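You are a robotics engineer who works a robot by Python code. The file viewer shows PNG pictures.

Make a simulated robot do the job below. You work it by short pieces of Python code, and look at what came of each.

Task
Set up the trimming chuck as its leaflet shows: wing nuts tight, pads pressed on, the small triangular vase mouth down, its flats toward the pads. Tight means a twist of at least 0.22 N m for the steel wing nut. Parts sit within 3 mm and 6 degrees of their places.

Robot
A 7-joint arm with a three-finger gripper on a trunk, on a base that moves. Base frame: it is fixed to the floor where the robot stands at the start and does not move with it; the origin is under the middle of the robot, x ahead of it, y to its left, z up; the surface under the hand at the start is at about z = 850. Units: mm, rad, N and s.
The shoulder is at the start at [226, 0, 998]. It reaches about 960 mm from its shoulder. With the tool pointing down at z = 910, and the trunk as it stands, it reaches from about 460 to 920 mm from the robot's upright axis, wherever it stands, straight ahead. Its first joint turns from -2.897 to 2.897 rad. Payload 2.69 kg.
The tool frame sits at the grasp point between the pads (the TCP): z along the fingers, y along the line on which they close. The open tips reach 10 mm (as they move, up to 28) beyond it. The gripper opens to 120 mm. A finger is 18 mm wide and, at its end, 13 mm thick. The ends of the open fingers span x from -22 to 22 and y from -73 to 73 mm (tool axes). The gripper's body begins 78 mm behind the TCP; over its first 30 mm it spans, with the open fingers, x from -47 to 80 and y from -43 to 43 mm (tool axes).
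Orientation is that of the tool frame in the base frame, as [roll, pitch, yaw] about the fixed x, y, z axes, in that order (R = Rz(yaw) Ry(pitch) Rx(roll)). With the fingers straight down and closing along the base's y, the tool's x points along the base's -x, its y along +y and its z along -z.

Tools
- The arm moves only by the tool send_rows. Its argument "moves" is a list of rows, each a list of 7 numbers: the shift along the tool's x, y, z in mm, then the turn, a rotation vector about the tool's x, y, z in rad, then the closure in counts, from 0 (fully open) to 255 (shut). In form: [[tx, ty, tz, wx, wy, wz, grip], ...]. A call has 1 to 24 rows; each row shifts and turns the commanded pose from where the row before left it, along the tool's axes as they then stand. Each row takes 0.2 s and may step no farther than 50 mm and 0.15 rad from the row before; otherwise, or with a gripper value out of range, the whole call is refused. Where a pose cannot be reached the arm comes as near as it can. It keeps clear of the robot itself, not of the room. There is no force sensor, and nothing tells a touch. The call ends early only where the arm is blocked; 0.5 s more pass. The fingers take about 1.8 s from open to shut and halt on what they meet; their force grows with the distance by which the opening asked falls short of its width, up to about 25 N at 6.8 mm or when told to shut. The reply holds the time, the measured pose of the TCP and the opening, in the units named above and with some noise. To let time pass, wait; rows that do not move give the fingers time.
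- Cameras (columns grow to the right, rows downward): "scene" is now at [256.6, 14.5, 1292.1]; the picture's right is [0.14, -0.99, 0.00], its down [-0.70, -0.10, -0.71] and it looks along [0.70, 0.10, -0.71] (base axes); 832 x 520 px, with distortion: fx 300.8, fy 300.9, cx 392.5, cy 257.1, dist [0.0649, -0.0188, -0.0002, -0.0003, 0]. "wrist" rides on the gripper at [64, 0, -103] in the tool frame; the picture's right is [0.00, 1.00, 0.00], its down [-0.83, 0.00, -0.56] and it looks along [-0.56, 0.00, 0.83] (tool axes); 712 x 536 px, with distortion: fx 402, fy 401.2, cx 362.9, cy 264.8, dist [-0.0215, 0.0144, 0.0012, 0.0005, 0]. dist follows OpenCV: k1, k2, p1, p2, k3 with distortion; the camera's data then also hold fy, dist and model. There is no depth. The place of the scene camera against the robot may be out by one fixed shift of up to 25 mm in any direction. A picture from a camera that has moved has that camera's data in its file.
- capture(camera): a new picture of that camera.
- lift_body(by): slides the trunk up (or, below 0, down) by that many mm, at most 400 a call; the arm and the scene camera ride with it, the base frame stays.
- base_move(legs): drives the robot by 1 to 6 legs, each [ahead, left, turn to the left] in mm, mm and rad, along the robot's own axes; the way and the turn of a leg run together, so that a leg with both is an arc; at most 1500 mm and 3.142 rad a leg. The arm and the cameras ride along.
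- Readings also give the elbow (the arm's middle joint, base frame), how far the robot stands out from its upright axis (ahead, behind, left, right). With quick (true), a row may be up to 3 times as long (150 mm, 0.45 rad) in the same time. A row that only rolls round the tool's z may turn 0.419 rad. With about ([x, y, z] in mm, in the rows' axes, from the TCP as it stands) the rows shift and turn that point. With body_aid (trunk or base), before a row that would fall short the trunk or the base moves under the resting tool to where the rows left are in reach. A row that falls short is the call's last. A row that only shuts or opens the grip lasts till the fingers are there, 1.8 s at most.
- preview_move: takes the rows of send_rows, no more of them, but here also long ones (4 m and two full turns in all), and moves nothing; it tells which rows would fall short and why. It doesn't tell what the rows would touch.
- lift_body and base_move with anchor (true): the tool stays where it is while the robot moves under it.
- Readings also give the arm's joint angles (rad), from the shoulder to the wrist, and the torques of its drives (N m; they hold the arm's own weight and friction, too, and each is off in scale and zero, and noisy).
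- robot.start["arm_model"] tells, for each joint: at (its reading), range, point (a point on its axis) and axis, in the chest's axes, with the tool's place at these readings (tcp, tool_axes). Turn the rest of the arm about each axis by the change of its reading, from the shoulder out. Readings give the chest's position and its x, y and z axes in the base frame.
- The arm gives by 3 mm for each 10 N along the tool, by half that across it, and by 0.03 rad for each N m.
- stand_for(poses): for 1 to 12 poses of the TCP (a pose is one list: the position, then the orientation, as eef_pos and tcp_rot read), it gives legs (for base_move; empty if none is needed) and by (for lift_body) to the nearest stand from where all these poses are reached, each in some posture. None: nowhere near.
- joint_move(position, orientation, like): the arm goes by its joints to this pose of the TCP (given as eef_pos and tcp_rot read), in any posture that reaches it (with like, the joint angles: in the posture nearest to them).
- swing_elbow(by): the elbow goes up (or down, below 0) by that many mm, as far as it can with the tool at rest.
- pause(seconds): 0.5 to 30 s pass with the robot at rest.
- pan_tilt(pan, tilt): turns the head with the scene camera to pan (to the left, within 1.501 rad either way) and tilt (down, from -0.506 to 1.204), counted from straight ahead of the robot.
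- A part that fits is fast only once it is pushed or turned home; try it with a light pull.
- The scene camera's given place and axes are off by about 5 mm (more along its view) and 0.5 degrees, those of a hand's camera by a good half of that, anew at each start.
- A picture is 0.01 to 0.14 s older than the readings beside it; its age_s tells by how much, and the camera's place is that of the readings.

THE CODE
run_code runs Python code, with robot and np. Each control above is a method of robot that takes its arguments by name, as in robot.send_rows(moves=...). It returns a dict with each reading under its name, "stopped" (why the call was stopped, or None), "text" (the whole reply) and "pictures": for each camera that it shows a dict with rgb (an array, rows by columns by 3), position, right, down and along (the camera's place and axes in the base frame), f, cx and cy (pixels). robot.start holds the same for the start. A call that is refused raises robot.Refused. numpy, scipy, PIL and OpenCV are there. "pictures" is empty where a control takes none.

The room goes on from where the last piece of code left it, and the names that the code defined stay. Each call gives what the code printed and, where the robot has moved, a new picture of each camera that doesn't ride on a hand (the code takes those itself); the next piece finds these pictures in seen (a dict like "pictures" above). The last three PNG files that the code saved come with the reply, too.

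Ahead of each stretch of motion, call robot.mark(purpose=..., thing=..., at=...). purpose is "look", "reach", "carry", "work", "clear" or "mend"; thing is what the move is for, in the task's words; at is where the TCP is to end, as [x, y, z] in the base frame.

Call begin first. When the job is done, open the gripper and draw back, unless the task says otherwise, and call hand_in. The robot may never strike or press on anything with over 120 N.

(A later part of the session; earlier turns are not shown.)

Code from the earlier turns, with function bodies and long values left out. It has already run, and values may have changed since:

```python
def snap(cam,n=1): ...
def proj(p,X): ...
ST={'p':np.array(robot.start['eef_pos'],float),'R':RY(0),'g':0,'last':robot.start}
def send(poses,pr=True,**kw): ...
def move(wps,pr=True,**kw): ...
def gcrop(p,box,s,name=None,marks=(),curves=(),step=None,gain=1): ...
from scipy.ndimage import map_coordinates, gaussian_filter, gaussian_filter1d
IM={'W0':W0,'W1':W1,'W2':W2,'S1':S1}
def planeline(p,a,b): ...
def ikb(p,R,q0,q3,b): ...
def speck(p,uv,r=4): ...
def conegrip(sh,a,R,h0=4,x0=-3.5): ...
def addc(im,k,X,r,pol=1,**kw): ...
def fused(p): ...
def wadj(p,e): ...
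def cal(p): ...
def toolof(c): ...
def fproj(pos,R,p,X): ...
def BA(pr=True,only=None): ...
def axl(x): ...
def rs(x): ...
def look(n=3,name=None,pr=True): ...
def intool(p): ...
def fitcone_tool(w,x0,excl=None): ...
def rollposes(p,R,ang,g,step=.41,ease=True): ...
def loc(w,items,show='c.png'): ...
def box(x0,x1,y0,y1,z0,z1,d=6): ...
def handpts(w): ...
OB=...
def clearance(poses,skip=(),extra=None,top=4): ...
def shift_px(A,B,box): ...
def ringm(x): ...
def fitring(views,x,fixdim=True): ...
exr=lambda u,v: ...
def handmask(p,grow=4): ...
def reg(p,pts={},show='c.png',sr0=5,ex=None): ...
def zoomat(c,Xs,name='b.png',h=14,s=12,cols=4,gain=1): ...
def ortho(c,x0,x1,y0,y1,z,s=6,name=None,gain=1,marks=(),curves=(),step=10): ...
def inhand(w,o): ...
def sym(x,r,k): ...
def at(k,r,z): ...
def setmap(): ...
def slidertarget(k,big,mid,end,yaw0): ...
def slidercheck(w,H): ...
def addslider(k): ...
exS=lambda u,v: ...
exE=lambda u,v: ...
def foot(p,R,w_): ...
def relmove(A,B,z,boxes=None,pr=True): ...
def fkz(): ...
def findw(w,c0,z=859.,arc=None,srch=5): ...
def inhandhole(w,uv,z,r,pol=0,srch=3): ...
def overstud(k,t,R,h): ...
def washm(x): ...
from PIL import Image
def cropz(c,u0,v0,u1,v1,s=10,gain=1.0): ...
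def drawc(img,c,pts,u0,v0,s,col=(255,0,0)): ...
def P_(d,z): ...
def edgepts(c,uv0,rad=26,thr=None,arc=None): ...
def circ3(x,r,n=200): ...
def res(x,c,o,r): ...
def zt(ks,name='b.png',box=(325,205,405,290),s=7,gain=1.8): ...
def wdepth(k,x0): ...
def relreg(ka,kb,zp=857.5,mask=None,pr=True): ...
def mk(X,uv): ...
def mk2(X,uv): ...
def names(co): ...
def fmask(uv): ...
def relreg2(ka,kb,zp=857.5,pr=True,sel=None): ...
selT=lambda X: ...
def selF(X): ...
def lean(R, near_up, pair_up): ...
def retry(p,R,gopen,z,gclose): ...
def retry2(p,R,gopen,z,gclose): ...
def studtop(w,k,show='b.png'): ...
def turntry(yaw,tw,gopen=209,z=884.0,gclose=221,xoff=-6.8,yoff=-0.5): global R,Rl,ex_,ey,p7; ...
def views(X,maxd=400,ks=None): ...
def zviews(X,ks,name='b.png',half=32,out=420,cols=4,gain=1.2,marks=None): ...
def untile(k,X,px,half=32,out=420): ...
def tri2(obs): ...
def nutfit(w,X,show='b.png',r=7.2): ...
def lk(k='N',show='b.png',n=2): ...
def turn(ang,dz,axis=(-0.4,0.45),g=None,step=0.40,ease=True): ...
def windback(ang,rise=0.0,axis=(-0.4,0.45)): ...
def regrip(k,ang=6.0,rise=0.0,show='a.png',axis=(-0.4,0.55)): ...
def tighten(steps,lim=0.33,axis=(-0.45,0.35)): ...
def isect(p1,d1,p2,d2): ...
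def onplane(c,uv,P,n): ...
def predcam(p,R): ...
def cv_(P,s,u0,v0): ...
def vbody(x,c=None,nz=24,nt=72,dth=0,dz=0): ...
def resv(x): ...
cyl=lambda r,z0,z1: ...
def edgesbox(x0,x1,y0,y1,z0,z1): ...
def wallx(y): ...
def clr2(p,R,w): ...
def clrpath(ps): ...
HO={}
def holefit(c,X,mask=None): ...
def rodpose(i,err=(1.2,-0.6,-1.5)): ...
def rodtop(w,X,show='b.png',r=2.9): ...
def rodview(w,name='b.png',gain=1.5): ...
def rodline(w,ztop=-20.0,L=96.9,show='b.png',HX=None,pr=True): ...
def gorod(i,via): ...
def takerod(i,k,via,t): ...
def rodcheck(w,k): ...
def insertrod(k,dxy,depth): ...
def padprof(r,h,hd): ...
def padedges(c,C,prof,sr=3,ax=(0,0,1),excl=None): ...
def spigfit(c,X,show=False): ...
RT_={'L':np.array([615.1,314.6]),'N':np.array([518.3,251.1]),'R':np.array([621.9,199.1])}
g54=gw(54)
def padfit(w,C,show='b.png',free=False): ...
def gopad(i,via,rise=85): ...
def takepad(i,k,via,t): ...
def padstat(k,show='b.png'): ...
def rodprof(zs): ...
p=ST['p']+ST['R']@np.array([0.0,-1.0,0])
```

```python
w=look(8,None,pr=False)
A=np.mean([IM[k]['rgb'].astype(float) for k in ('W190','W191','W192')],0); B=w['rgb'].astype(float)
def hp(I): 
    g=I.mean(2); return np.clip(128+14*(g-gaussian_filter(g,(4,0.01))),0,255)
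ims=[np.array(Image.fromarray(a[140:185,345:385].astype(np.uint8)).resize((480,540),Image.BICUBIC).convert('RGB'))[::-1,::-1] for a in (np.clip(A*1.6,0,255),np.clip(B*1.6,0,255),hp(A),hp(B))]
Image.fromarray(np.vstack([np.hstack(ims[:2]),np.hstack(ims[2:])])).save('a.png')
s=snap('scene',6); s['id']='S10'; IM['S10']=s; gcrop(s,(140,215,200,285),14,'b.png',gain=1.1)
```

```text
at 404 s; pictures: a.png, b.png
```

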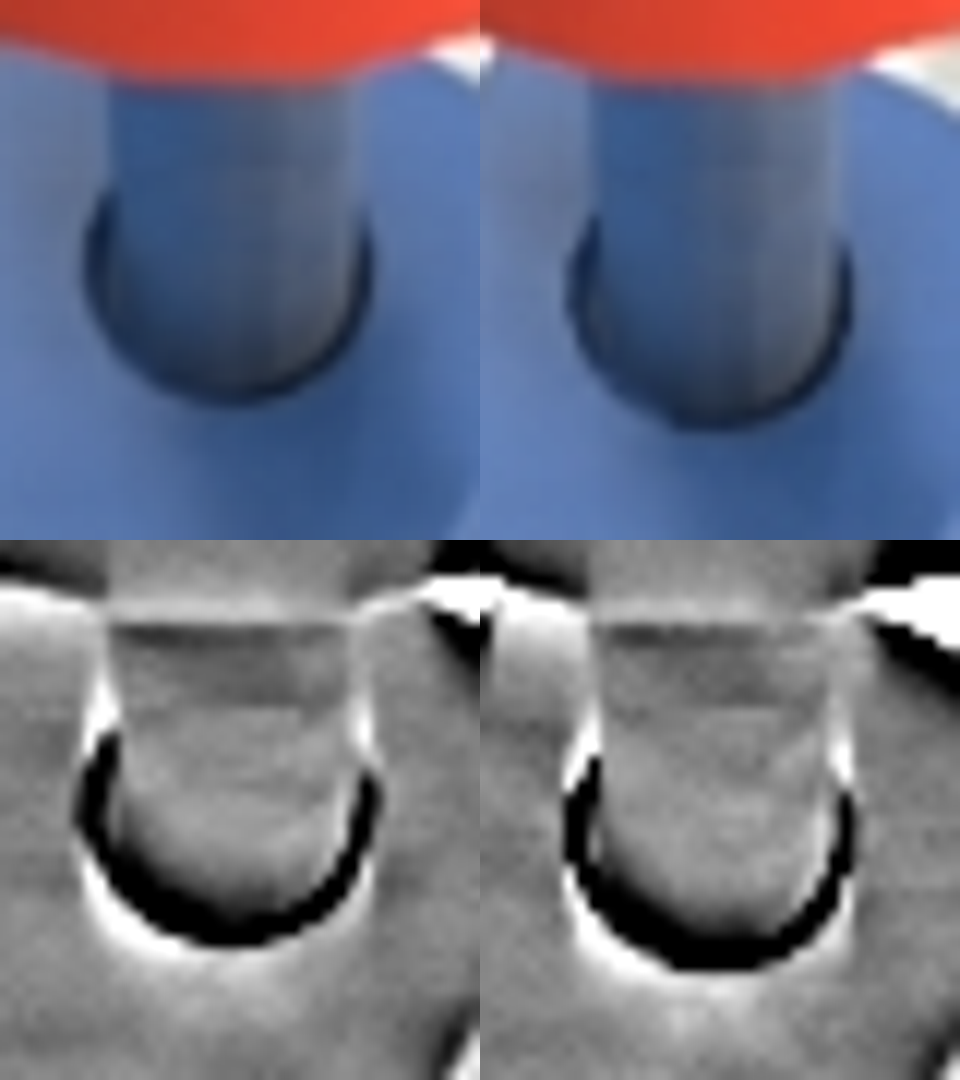

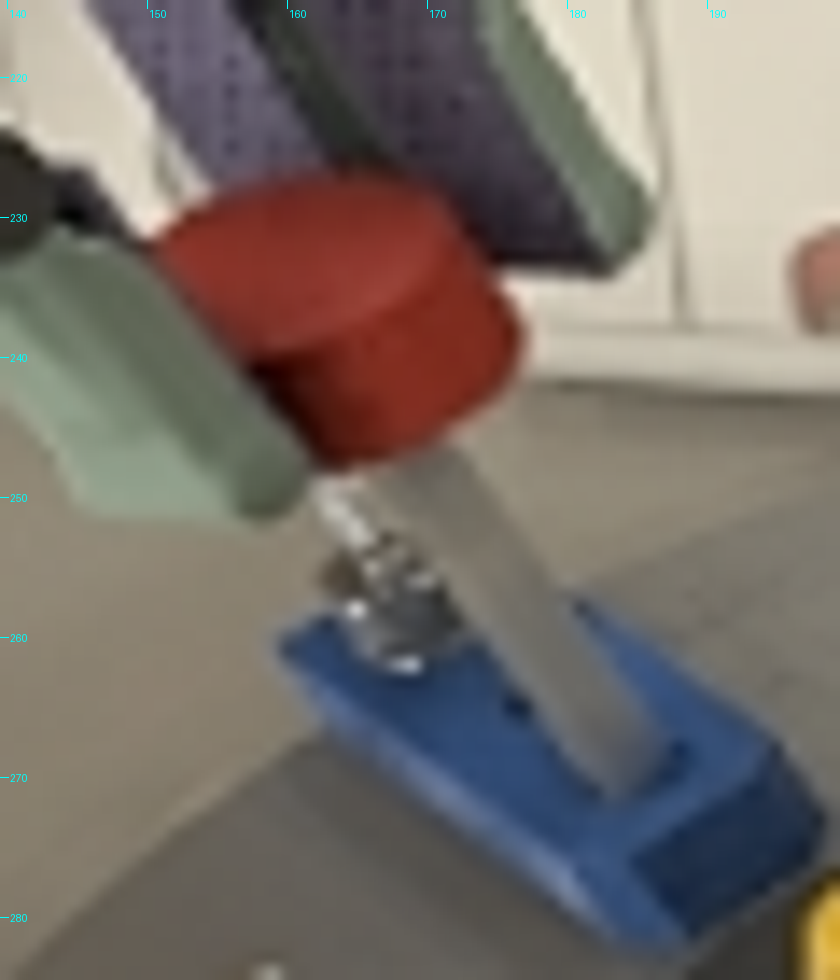

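```python
p=ST['p'].copy()
send([(p+[0,0,4],ST['R'],255),(p+[0,0,7.8],ST['R'],255)])
w=padstat('L',show=None)
s=snap('scene',6); s['id']='S11'; IM['S11']=s; c=cal(s)
gcrop(s,(135,210,195,280),14,'b.png',gain=1.1,marks=[proj(c,np.r_[RT_['L'],953.6])])
```

```text
t 405.0 p [615.8 315.4 997.4] err [ 1.98  0.08 -2.74] rot err deg [-0.06  0.09 -0.08] w 35.4 g 255 
   q [-0.18, 1.983, -1.478, 1.248, -1.201, 1.778, -0.15] tq [-0.38, 19.08, 9.1, -4.1, -0.02, 0.0, 0.0] stop None
reg W195 adj [-0.45 -0.16 -0.03] [-0.01 -0.   -0.01] n 126 med px 0.26 pts [] 
  tool [614.79 314.61 996.85] err [ 0.97 -0.71 -3.29] [-0.01  0.11 -0.06]
pad [614.69 314.77] med 0.29 n 196 bottom in tool [ 0.17 -0.03 31.04]
rod tip in tool [-0.03  0.37 29.05] pad bottom z 965.81 zerr -3.29
at 405 s; pictures: scene, b.png
```

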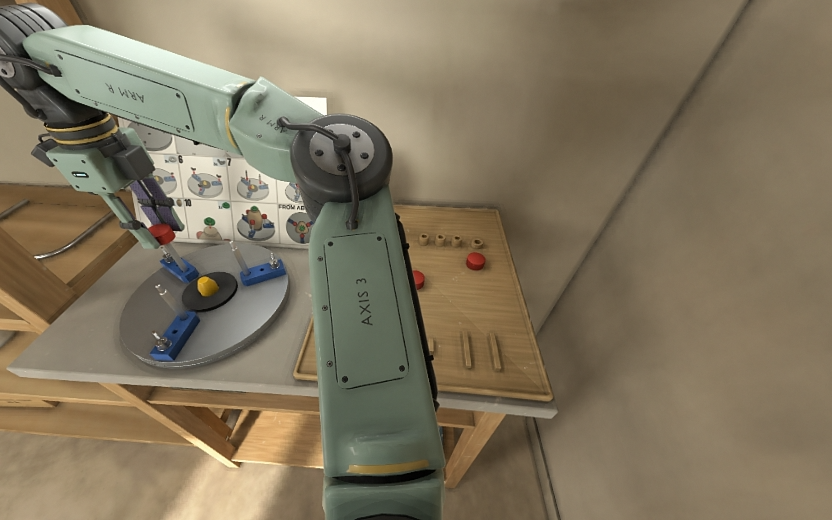

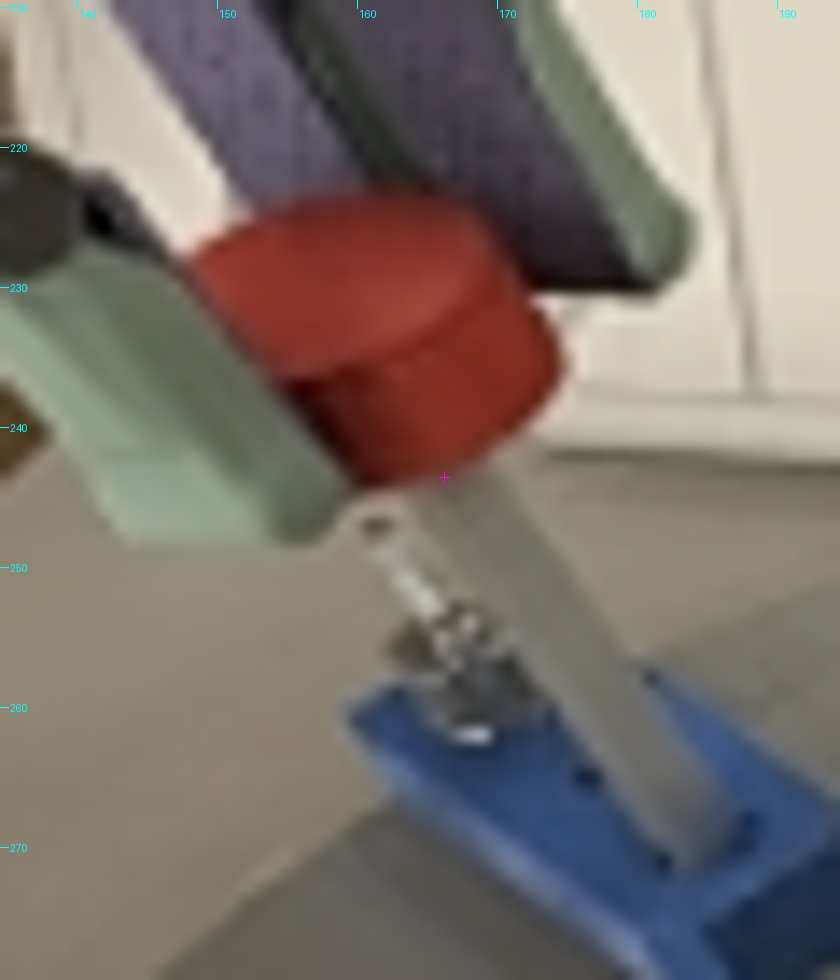

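```python
gcrop(s,(140,215,260,325),9,'b.png',gain=1.0,marks=[proj(c,np.r_[RT_[k],z]) for k in 'LNR' for z in (953.6,967.6)]+[proj(c,HO[k]) for k in 'LNR'])
```

```text
at 405 s; pictures: b.png
```

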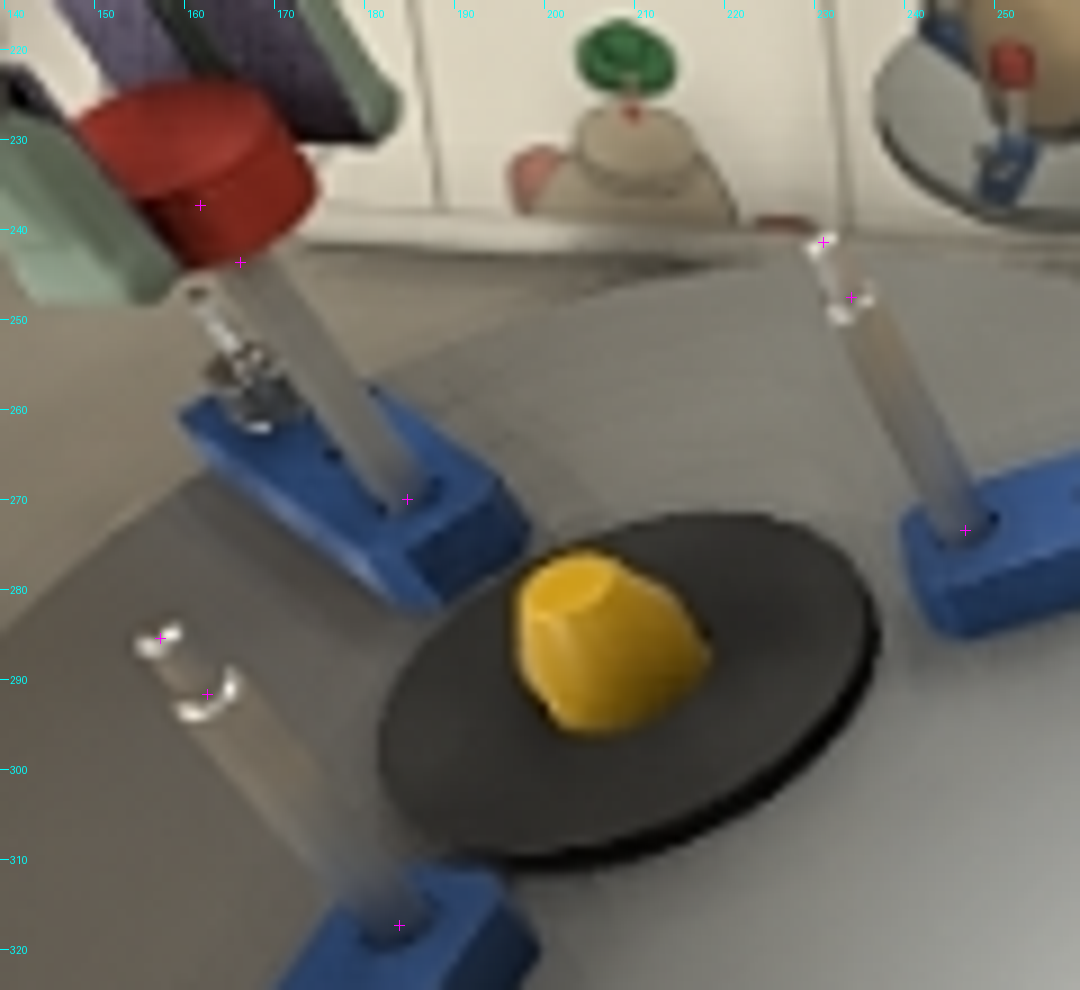

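```python
p=ST['p'].copy()
send([(p+[0,0,4],ST['R'],255),(p+[0,0,7.3],ST['R'],255)])
w=padstat('L',show=None); w2=look(4,None,pr=False)
Image.fromarray(cropz(w2,340,125,390,185,14,1.5)[::-1,::-1]).save('a.png')
s=snap('scene',6); s['id']='S12'; IM['S12']=s; c=cal(s)
gcrop(s,(135,210,195,280),14,'b.png',gain=1.1,marks=[proj(c,np.r_[RT_['L'],953.6])])
```

```text
t 405.7 p [ 616.1  313.8 1004.9] err [ 2.28 -1.52 -2.54] rot err deg [-0.06  0.09 -0.08] w 35.4 g 255 
   q [-0.185, 1.991, -1.473, 1.23, -1.196, 1.792, -0.157] tq [-0.42, 18.87, 8.82, -3.72, 0.02, 0.02, 0.01] stop None
reg W196 adj [ 0.04  1.44 -0.48] [ 0.07 -0.01 -0.  ] n 129 med px 0.29 pts [] 
  tool [ 615.09  314.43 1004.17] err [ 1.28 -0.89 -3.27] [ 0.06  0.11 -0.07]
pad [614.99 314.6 ] med 0.3 n 197 bottom in tool [ 0.15 -0.03 31.04]
rod tip in tool [ 0.13  0.08 36.37] pad bottom z 973.13 zerr -3.27
at 406 s; pictures: scene, a.png, b.png
```

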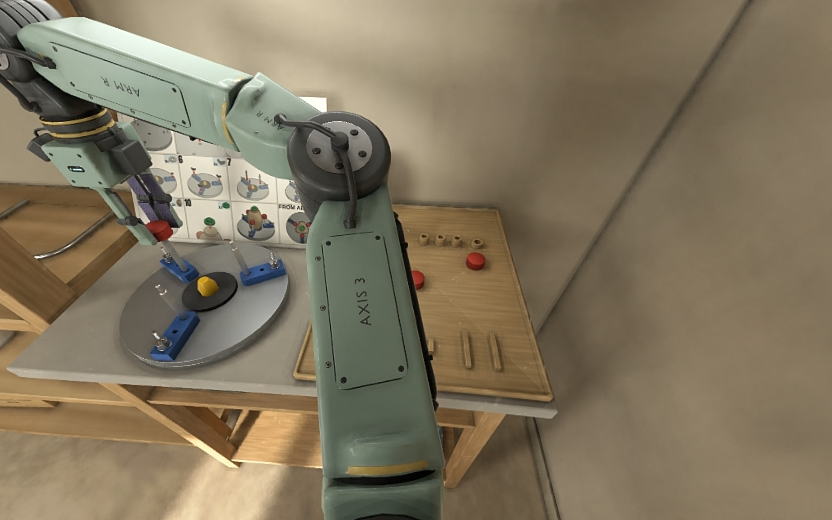

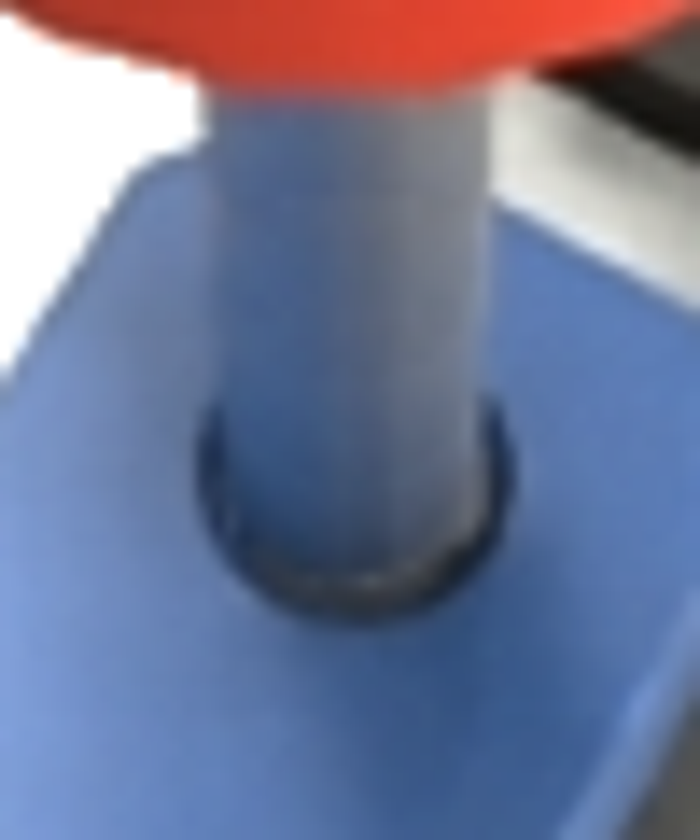

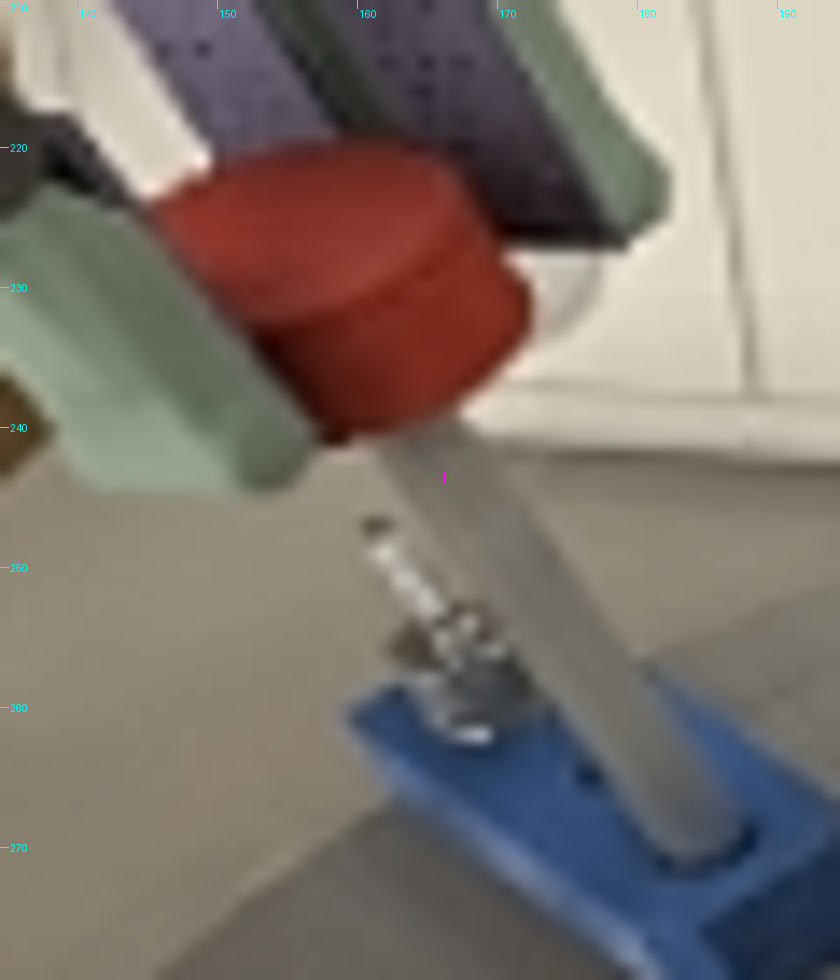

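```python
p=ST['p'].copy()
move([(p-[0,0,20.0],ST['R'],255)],v=5,acc=2.5,vend=2.5)
w=padstat('L')
```

```text
t 406.9 p [615.9 315.  985.9] err [ 2.08 -0.32 -1.54] rot err deg [-0.06 -0.04 -0.08] w 35.4 g 255 
   q [-0.173, 1.969, -1.485, 1.269, -1.21, 1.763, -0.141] tq [-0.1, 15.87, 7.47, -2.86, 0.09, -0.31, 0.05] stop None
reg W198 adj [-0.68 -0.12 -0.05] [-0.01  0.05 -0.01] n 127 med px 0.3 pts [] 
  tool [614.51 314.65 986.44] err [ 0.69 -0.67 -1.  ] [-0.    0.05 -0.  ]
pad [614.45 314.83] med 0.3 n 196 bottom in tool [ 0.19 -0.02 31.04]
rod tip in tool [-0.09  0.61 18.64] pad bottom z 955.4 zerr -1.0
at 407 s; pictures: scene, b.png
```

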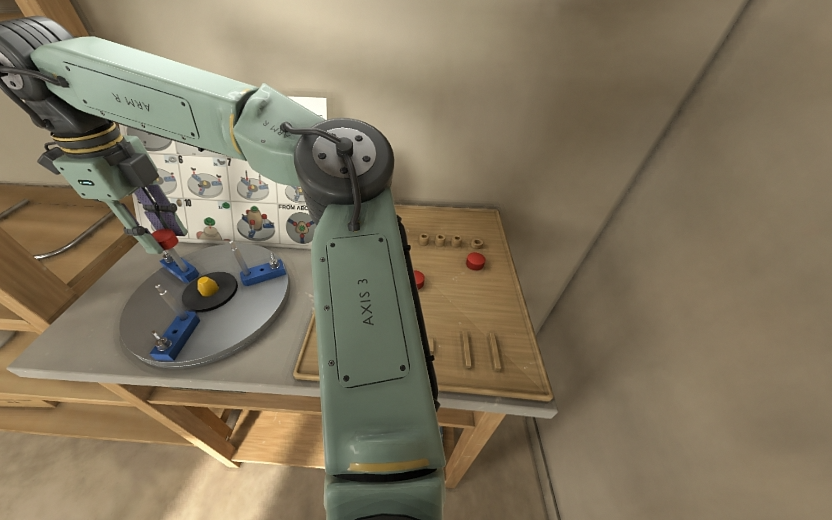

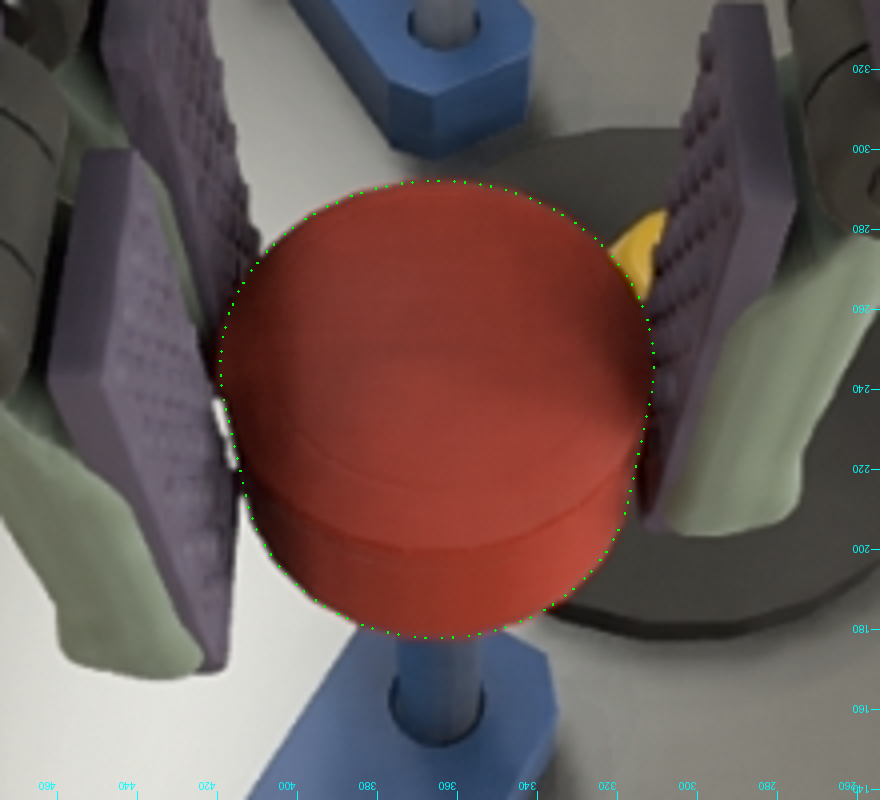

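```python
robot.mark(purpose='clear',thing='red pad 1',at=[614.5,314.5,1045])
send([(ST['p']+[0,0,2],ST['R'],g54),(ST['p']+[0,0,2],ST['R'],g54)],pr=False)
w=look(2,None); w=reg(w,show=None); t,x=padfit(w,np.r_[RT_['L'],955.4],show='a.png'); PADXY={'L':x}
OB['rodL']=(x[0],x[1],17.8,979.5)
assert np.linalg.norm(t[:2])<3
t=gopad(2,[(640,90,1035)],rise=60)
```

```text
W199 tool [614.95 314.78 986.38] err [ 1.14 -0.54 -3.06] rot [ 0.02 -0.03  0.08]
reg W199 adj [-0.73 -0.1  -0.19] [ 0.01 -0.   -0.01] n 132 med px 0.25 pts [] 
  tool [614.23 314.68 986.19] err [ 0.41 -0.64 -3.25] [ 0.03 -0.03  0.07]
pad [614.49 314.72] med 0.2 n 200 bottom in tool [ 0.01  0.24 30.79]
clear: [('red2', 8.0), ('rodL', 8.7), ('rodR', 49.0), ('so1', 68.7)]
vase 37.3 wall 242.2
t 411.0 p [ 668.9 -109.1  888.7] err [ 0.49  1.06 -4.5 ] rot err deg [-0.17 -0.04 -0.08] w 54.8 g 140 
   q [0.997, 1.796, -1.374, 1.988, -1.285, 1.655, -0.609] tq [-0.44, 13.5, 9.47, -2.92, -0.14, -0.15, 0.08] stop None
W200 tool [ 668.77 -109.96  888.56] err [ 0.36  0.2  -4.64] rot [-0.06 -0.07 -0.02]
pad [ 669.05 -109.42] med 0.21 n 200 bottom in tool [ 0.56  0.28 31.06]
at 411 s; pictures: scene, a.png, b.png
```

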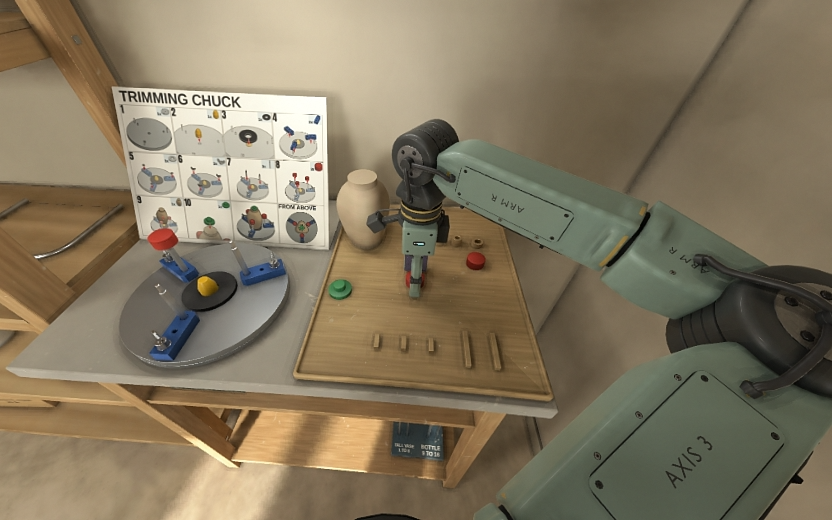

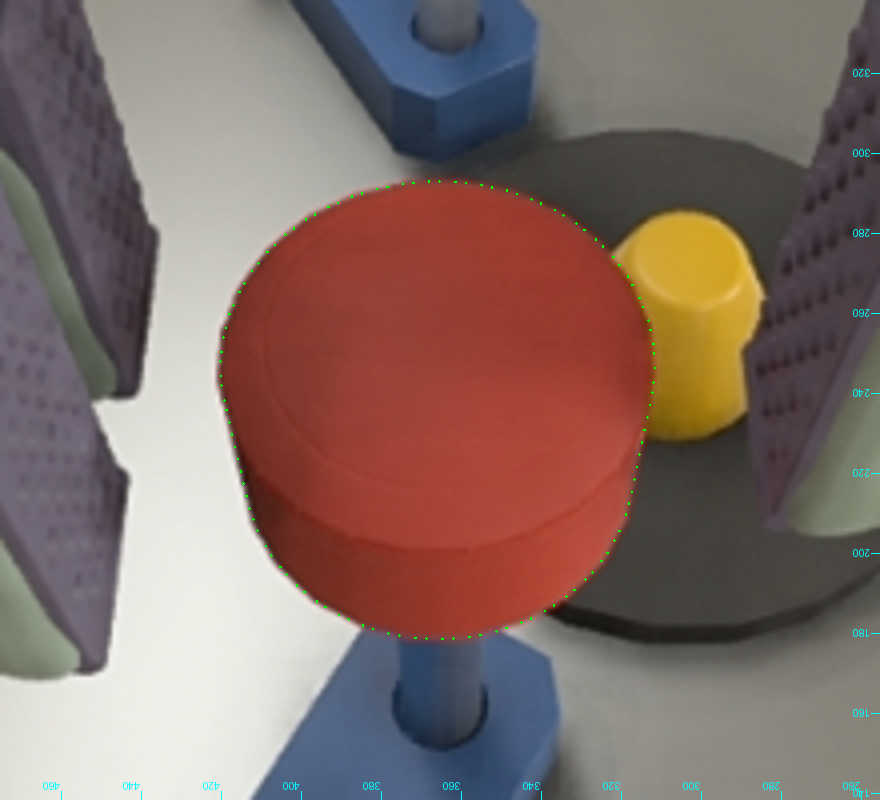

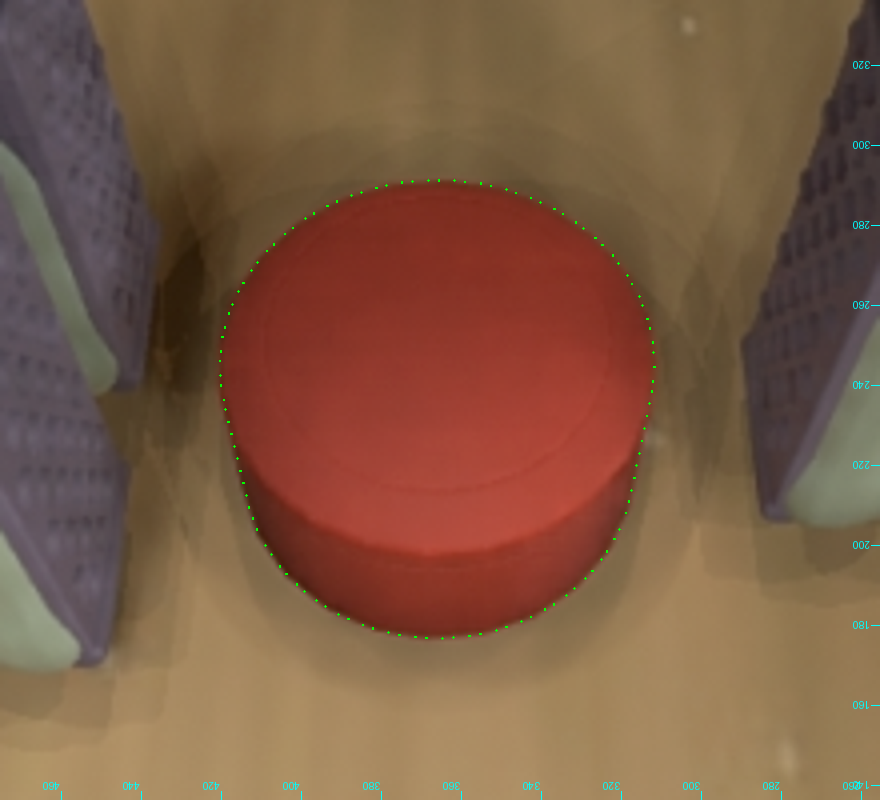

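```python
w,tpad=takepad(2,'N',[(570,100,1030)],t)
```

```text
t 412.2 p [ 668.8 -108.6  888.6] err [ 0.5   1.01 -4.6 ] rot err deg [-0.17 -0.04 -0.08] w 35.4 g 255 
   q [0.995, 1.796, -1.375, 1.988, -1.286, 1.653, -0.607] tq [-0.55, 13.74, 9.65, -2.85, -0.05, -0.14, 0.04] stop None
W201 tool [ 668.69 -109.47  888.47] err [ 0.38  0.14 -4.73] rot [-0.07 -0.08 -0.03]
pad [ 668.85 -109.88] med 0.29 n 200 bottom in tool [-0.39  0.1  30.97]
clear: [('rodN', 16.5), ('rodR', 68.3), ('studN', 70.7), ('rodL', 77.2), ('green', 80.3)]
vase 67.0 wall 248.4
t 415.6 p [ 518.4  252.5 1007.2] err [ 1.32  0.72 -3.77] rot err deg [ 0.12 -0.08  0.09] w 35.4 g 255 
   q [0.031, 2.042, -1.326, 1.691, -1.068, 1.73, 0.124] tq [0.18, 13.8, 9.42, -4.81, -0.06, -0.11, -0.07] stop None
W202 tool [ 517.92  252.26 1007.38] err [ 0.84  0.49 -3.59] rot [ 0.07 -0.09  0.06]
reg W202 adj [ 0.14  0.23 -0.1 ] [-0.01 -0.02  0.01] n 87 med px 0.58 pts [] 
  tool [ 518.06  252.49 1007.28] err [ 0.98  0.71 -3.69] [ 0.06 -0.11  0.07]
pad [518.23 252.18] med 0.2 n 197 bottom in tool [-0.35  0.09 30.97]
rod tip in tool [-1.44  0.07 39.48]
at 416 s; pictures: scene, a.png, b.png
```

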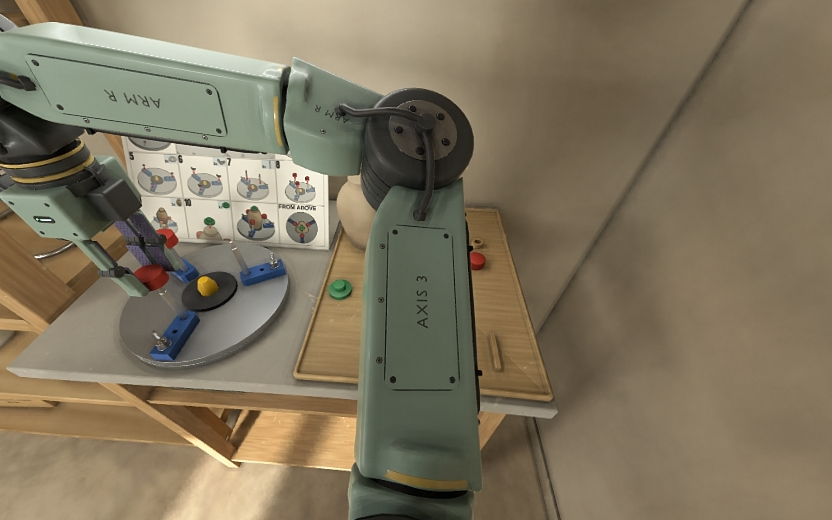

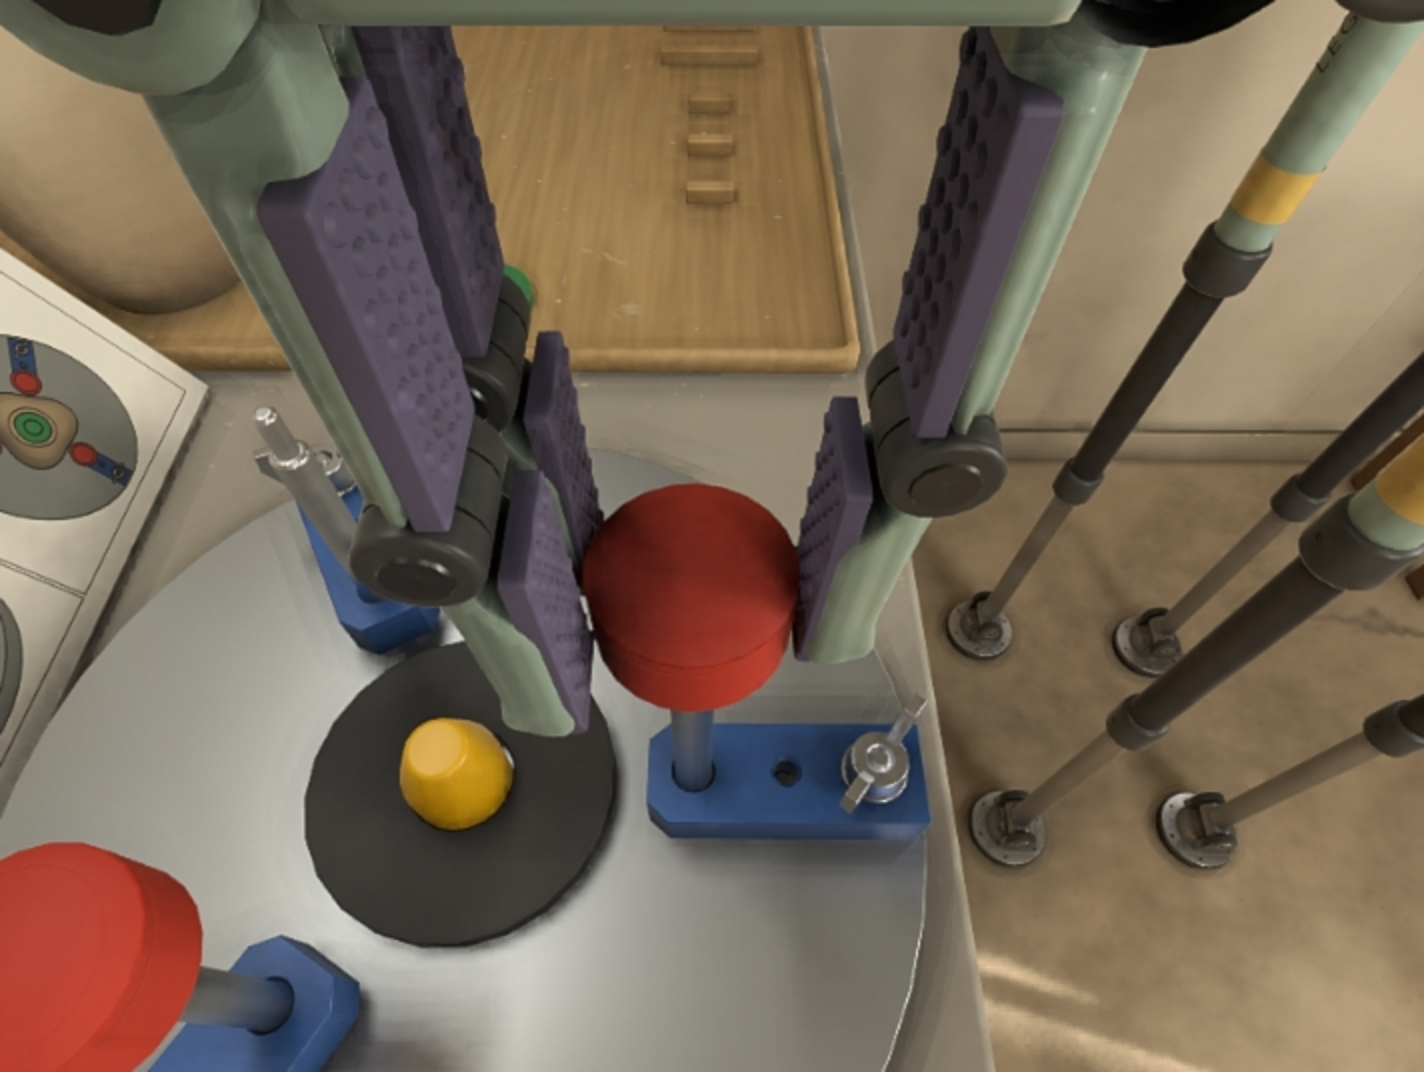

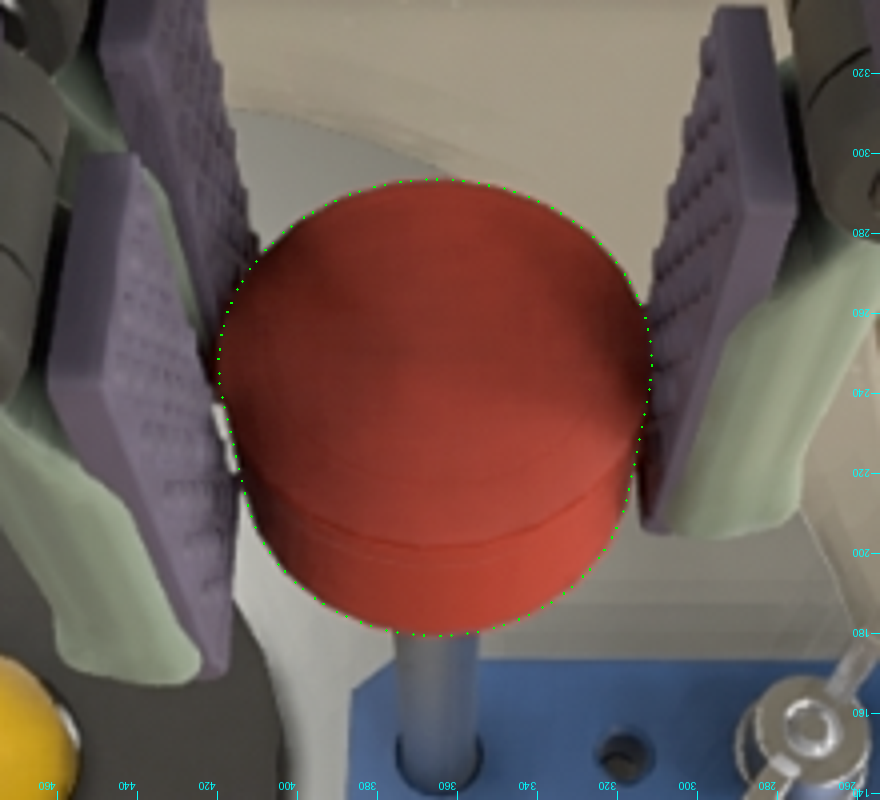

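```python
p=ST['p']+ST['R']@np.array([-0.9,0.0,0])
move([(p-[0,0,4],ST['R'],255),(p-[0,0,13.0],ST['R'],255)],v=5,acc=5,vend=3,blend=2)
w=padstat('N',show=None)
```

```text
t 416.6 p [517.3 250.7 995.4] err [ 0.16 -0.18 -2.57] rot err deg [-0.    0.03  0.09] w 35.4 g 255 
   q [0.04, 2.026, -1.34, 1.717, -1.08, 1.71, 0.131] tq [-0.01, 14.12, 9.4, -4.75, -0.11, -0.13, 0.02] stop None
reg W203 adj [ 0.8   0.21 -0.91] [ 0.02 -0.02  0.  ] n 81 med px 0.21 pts [] 
  tool [518.19 250.37 994.5 ] err [ 1.06 -0.51 -3.46] [0.03 0.02 0.02]
pad [518.31 250.04] med 0.2 n 197 bottom in tool [-0.35  0.11 30.97]
rod tip in tool [ 0.7   0.16 26.71] pad bottom z 963.54 zerr -3.46
at 417 s; pictures: scene
```

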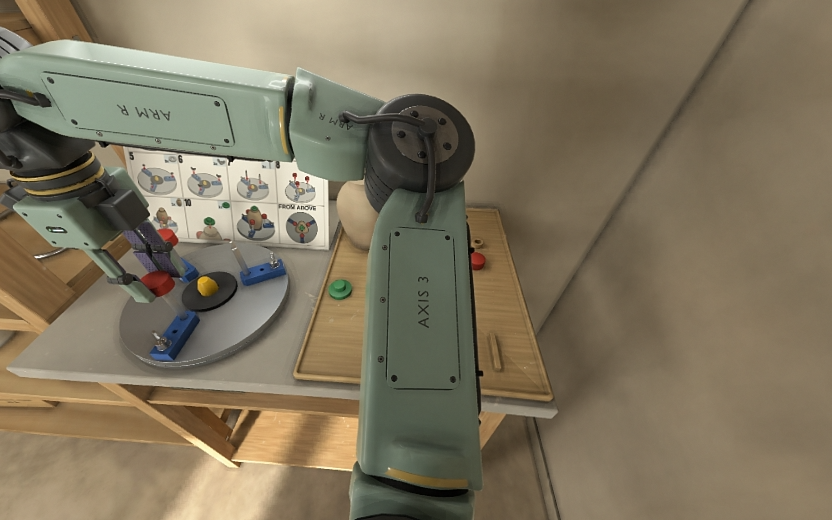

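```python
robot.mark(purpose='work',thing='red pad 2',at=[518.2,251.3,986.4])
p=ST['p']+ST['R']@np.array([0.8,0.0,0])
move([(p-[0,0,3],ST['R'],255),(p-[0,0,19.6],ST['R'],255)],v=4,acc=4,vend=2.5,blend=1)
w=padstat('N')
```

```text
t 418.3 p [517.1 252.  987.9] err [0.01 0.32 9.53] rot err deg [ 0.44 -0.52  0.03] w 35.4 g 255 
   q [0.042, 2.018, -1.349, 1.738, -1.098, 1.689, 0.14] tq [-0.85, 7.93, 1.31, -0.5, 0.18, -0.16, 0.02] stop None
reg W204 adj [ 0.63 -0.13 -0.96] [-0.01  0.   -0.  ] n 79 med px 0.27 pts [] 
  tool [516.95 251.2  986.34] err [-0.14 -0.48  7.97] [ 0.47 -0.49  0.04]
pad [517.23 251.04] med 0.2 n 198 bottom in tool [-0.42 -0.01 30.96]
rod tip in tool [-0.33  1.18 18.55] pad bottom z 955.37 zerr 7.97
at 418 s; pictures: scene, b.png
```

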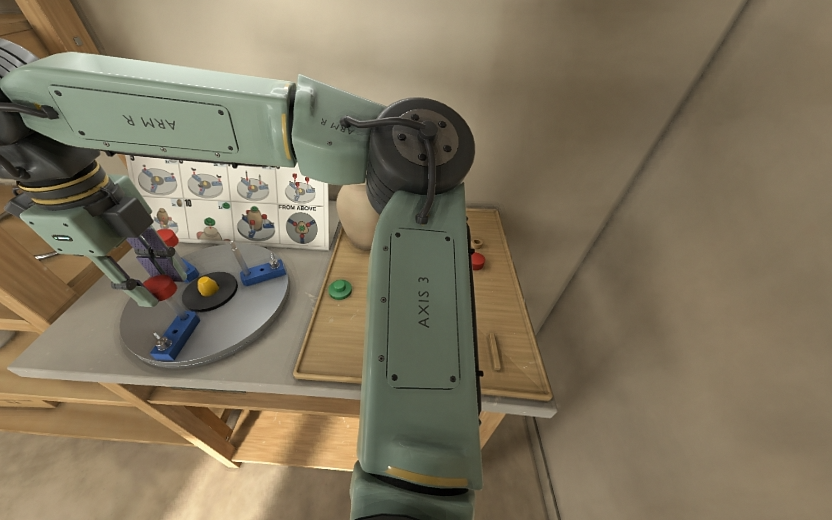

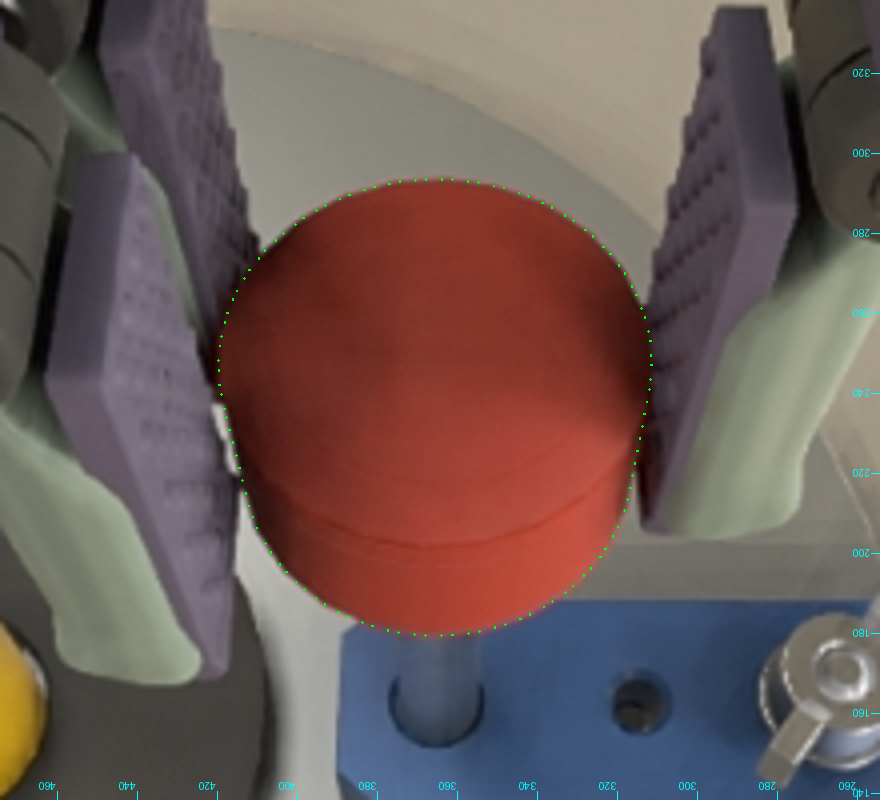

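```python
p=ST['p'].copy()
move([(p+[0,0,11.5+14.5],ST['R'],255)],v=8,acc=8,vend=4)
w=padstat('N',show=None)
s=snap('scene',5); c=cal(s); uv=proj(c,np.r_[RT_['N'],953.6])
gcrop(s,(uv[0]-30,uv[1]-30,uv[0]+35,uv[1]+35),12,'b.png',gain=1.1,marks=[uv])
```

```text
t 419.5 p [ 518.   251.3 1003.3] err [ 0.91 -0.38 -1.07] rot err deg [0.11 0.1  0.04] w 35.4 g 255 
   q [0.035, 2.035, -1.332, 1.702, -1.072, 1.719, 0.127] tq [-0.78, 14.05, 9.7, -4.46, 0.39, -0.01, 0.02] stop None
reg W205 adj [ 0.29  0.91 -1.46] [ 0.03 -0.01  0.01] n 84 med px 0.27 pts [] 
  tool [ 518.    251.89 1001.55] err [ 0.92  0.21 -2.82] [ 0.1   0.05 -0.01]
pad [518.1  251.53] med 0.2 n 197 bottom in tool [-0.42  0.1  30.97]
rod tip in tool [-0.86  0.27 33.75] pad bottom z 970.58 zerr -2.82
at 419 s; pictures: scene, b.png
```

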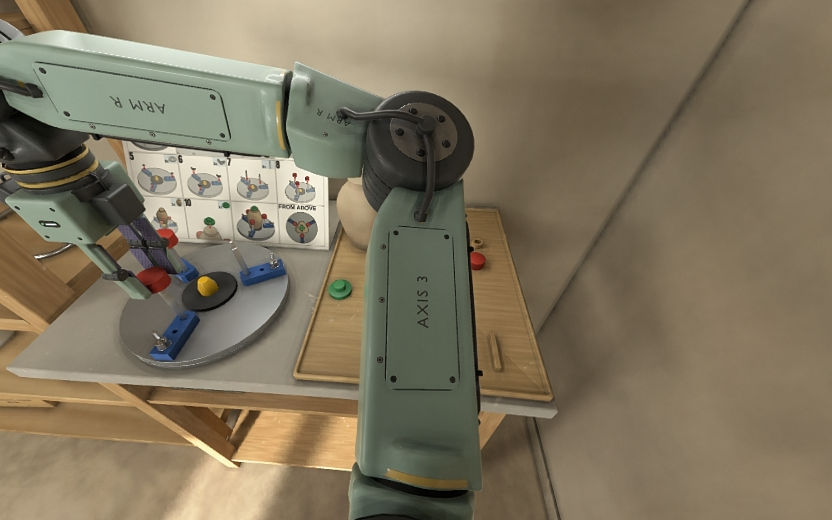

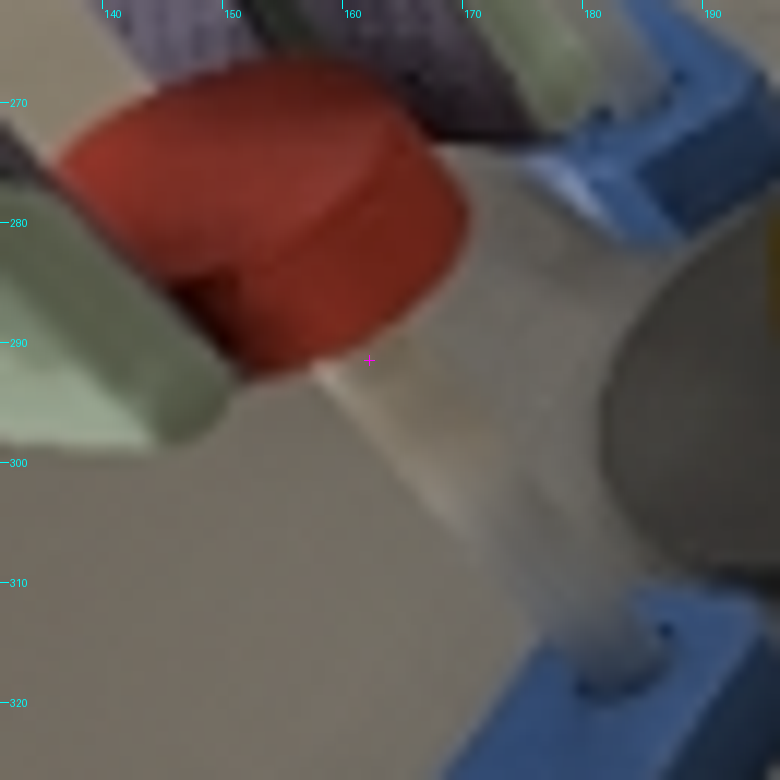

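```python
p=ST['p'].copy()
move([(p-[0,0,17.5],ST['R'],255)],v=6,acc=4,vend=2.5)
w=padstat('N',show=None); tp,tR=toolof(w); zb=(tp+tR@tpad)[2]; assert abs(zb-955.4)<0.7
robot.mark(purpose='clear',thing='red pad 2',at=[518,251,1045])
send([(ST['p']+[0,0,2],ST['R'],g54),(ST['p']+[0,0,2],ST['R'],g54)],pr=False)
w=look(2,None); w=reg(w,show=None); t,x=padfit(w,np.r_[RT_['N'],955.4],show='a.png'); PADXY['N']=x
OB['rodN']=(x[0],x[1],17.8,979.5)
assert np.linalg.norm(t[:2])<3
t=gopad(3,[(600,60,1030),(715,-190,980)],rise=55)
```

```text
t 420.4 p [518.5 252.1 985.9] err [ 1.41  0.42 -0.97] rot err deg [0.17 0.1  0.04] w 35.4 g 255 
   q [0.04, 2.016, -1.351, 1.728, -1.091, 1.695, 0.134] tq [-0.77, 12.65, 7.38, -3.61, 0.03, -0.14, 0.06] stop None
reg W206 adj [-0.24  0.33 -0.3 ] [0.02 0.03 0.01] n 78 med px 0.28 pts [] 
  tool [518.22 251.51 986.41] err [ 1.14 -0.17 -0.45] [0.2  0.14 0.03]
pad [518.28 251.23] med 0.2 n 197 bottom in tool [-0.4   0.1  30.97]
rod tip in tool [-0.49  0.09 18.61] pad bottom z 955.45 zerr -0.45
W207 tool [517.86 251.73 985.54] err [ 0.77  0.06 -3.32] rot [0.16 0.15 0.07]
reg W207 adj [ 0.22 -0.02 -0.11] [ 0.01 -0.01 -0.  ] n 80 med px 0.27 pts [] 
  tool [518.08 251.71 985.43] err [ 1.    0.03 -3.43] [0.16 0.14 0.07]
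pad [517.99 251.52] med 0.1 n 200 bottom in tool [-0.27 -0.04 30.03]
clear: [('red3', 8.0), ('rodN', 8.4), ('sock', 8.4), ('so3', 12.7)]
vase 50.5 wall 181.0
t 425.1 p [ 738.  -228.6  887.9] err [ 0.55  0.21 -5.3 ] rot err deg [0.16 0.16 0.04] w 54.6 g 140 
   q [1.077, 1.782, -1.442, 1.696, -1.339, 1.67, -0.99] tq [0.46, 16.16, 10.64, -2.21, -0.06, -0.19, 0.08] stop None
W208 tool [ 738.29 -229.14  888.63] err [ 0.84 -0.33 -4.57] rot [0.17 0.12 0.01]
pad [ 738.21 -229.11] med 0.2 n 200 bottom in tool [-0.06 -0.02 31.13]
at 425 s; pictures: scene, a.png, b.png
```

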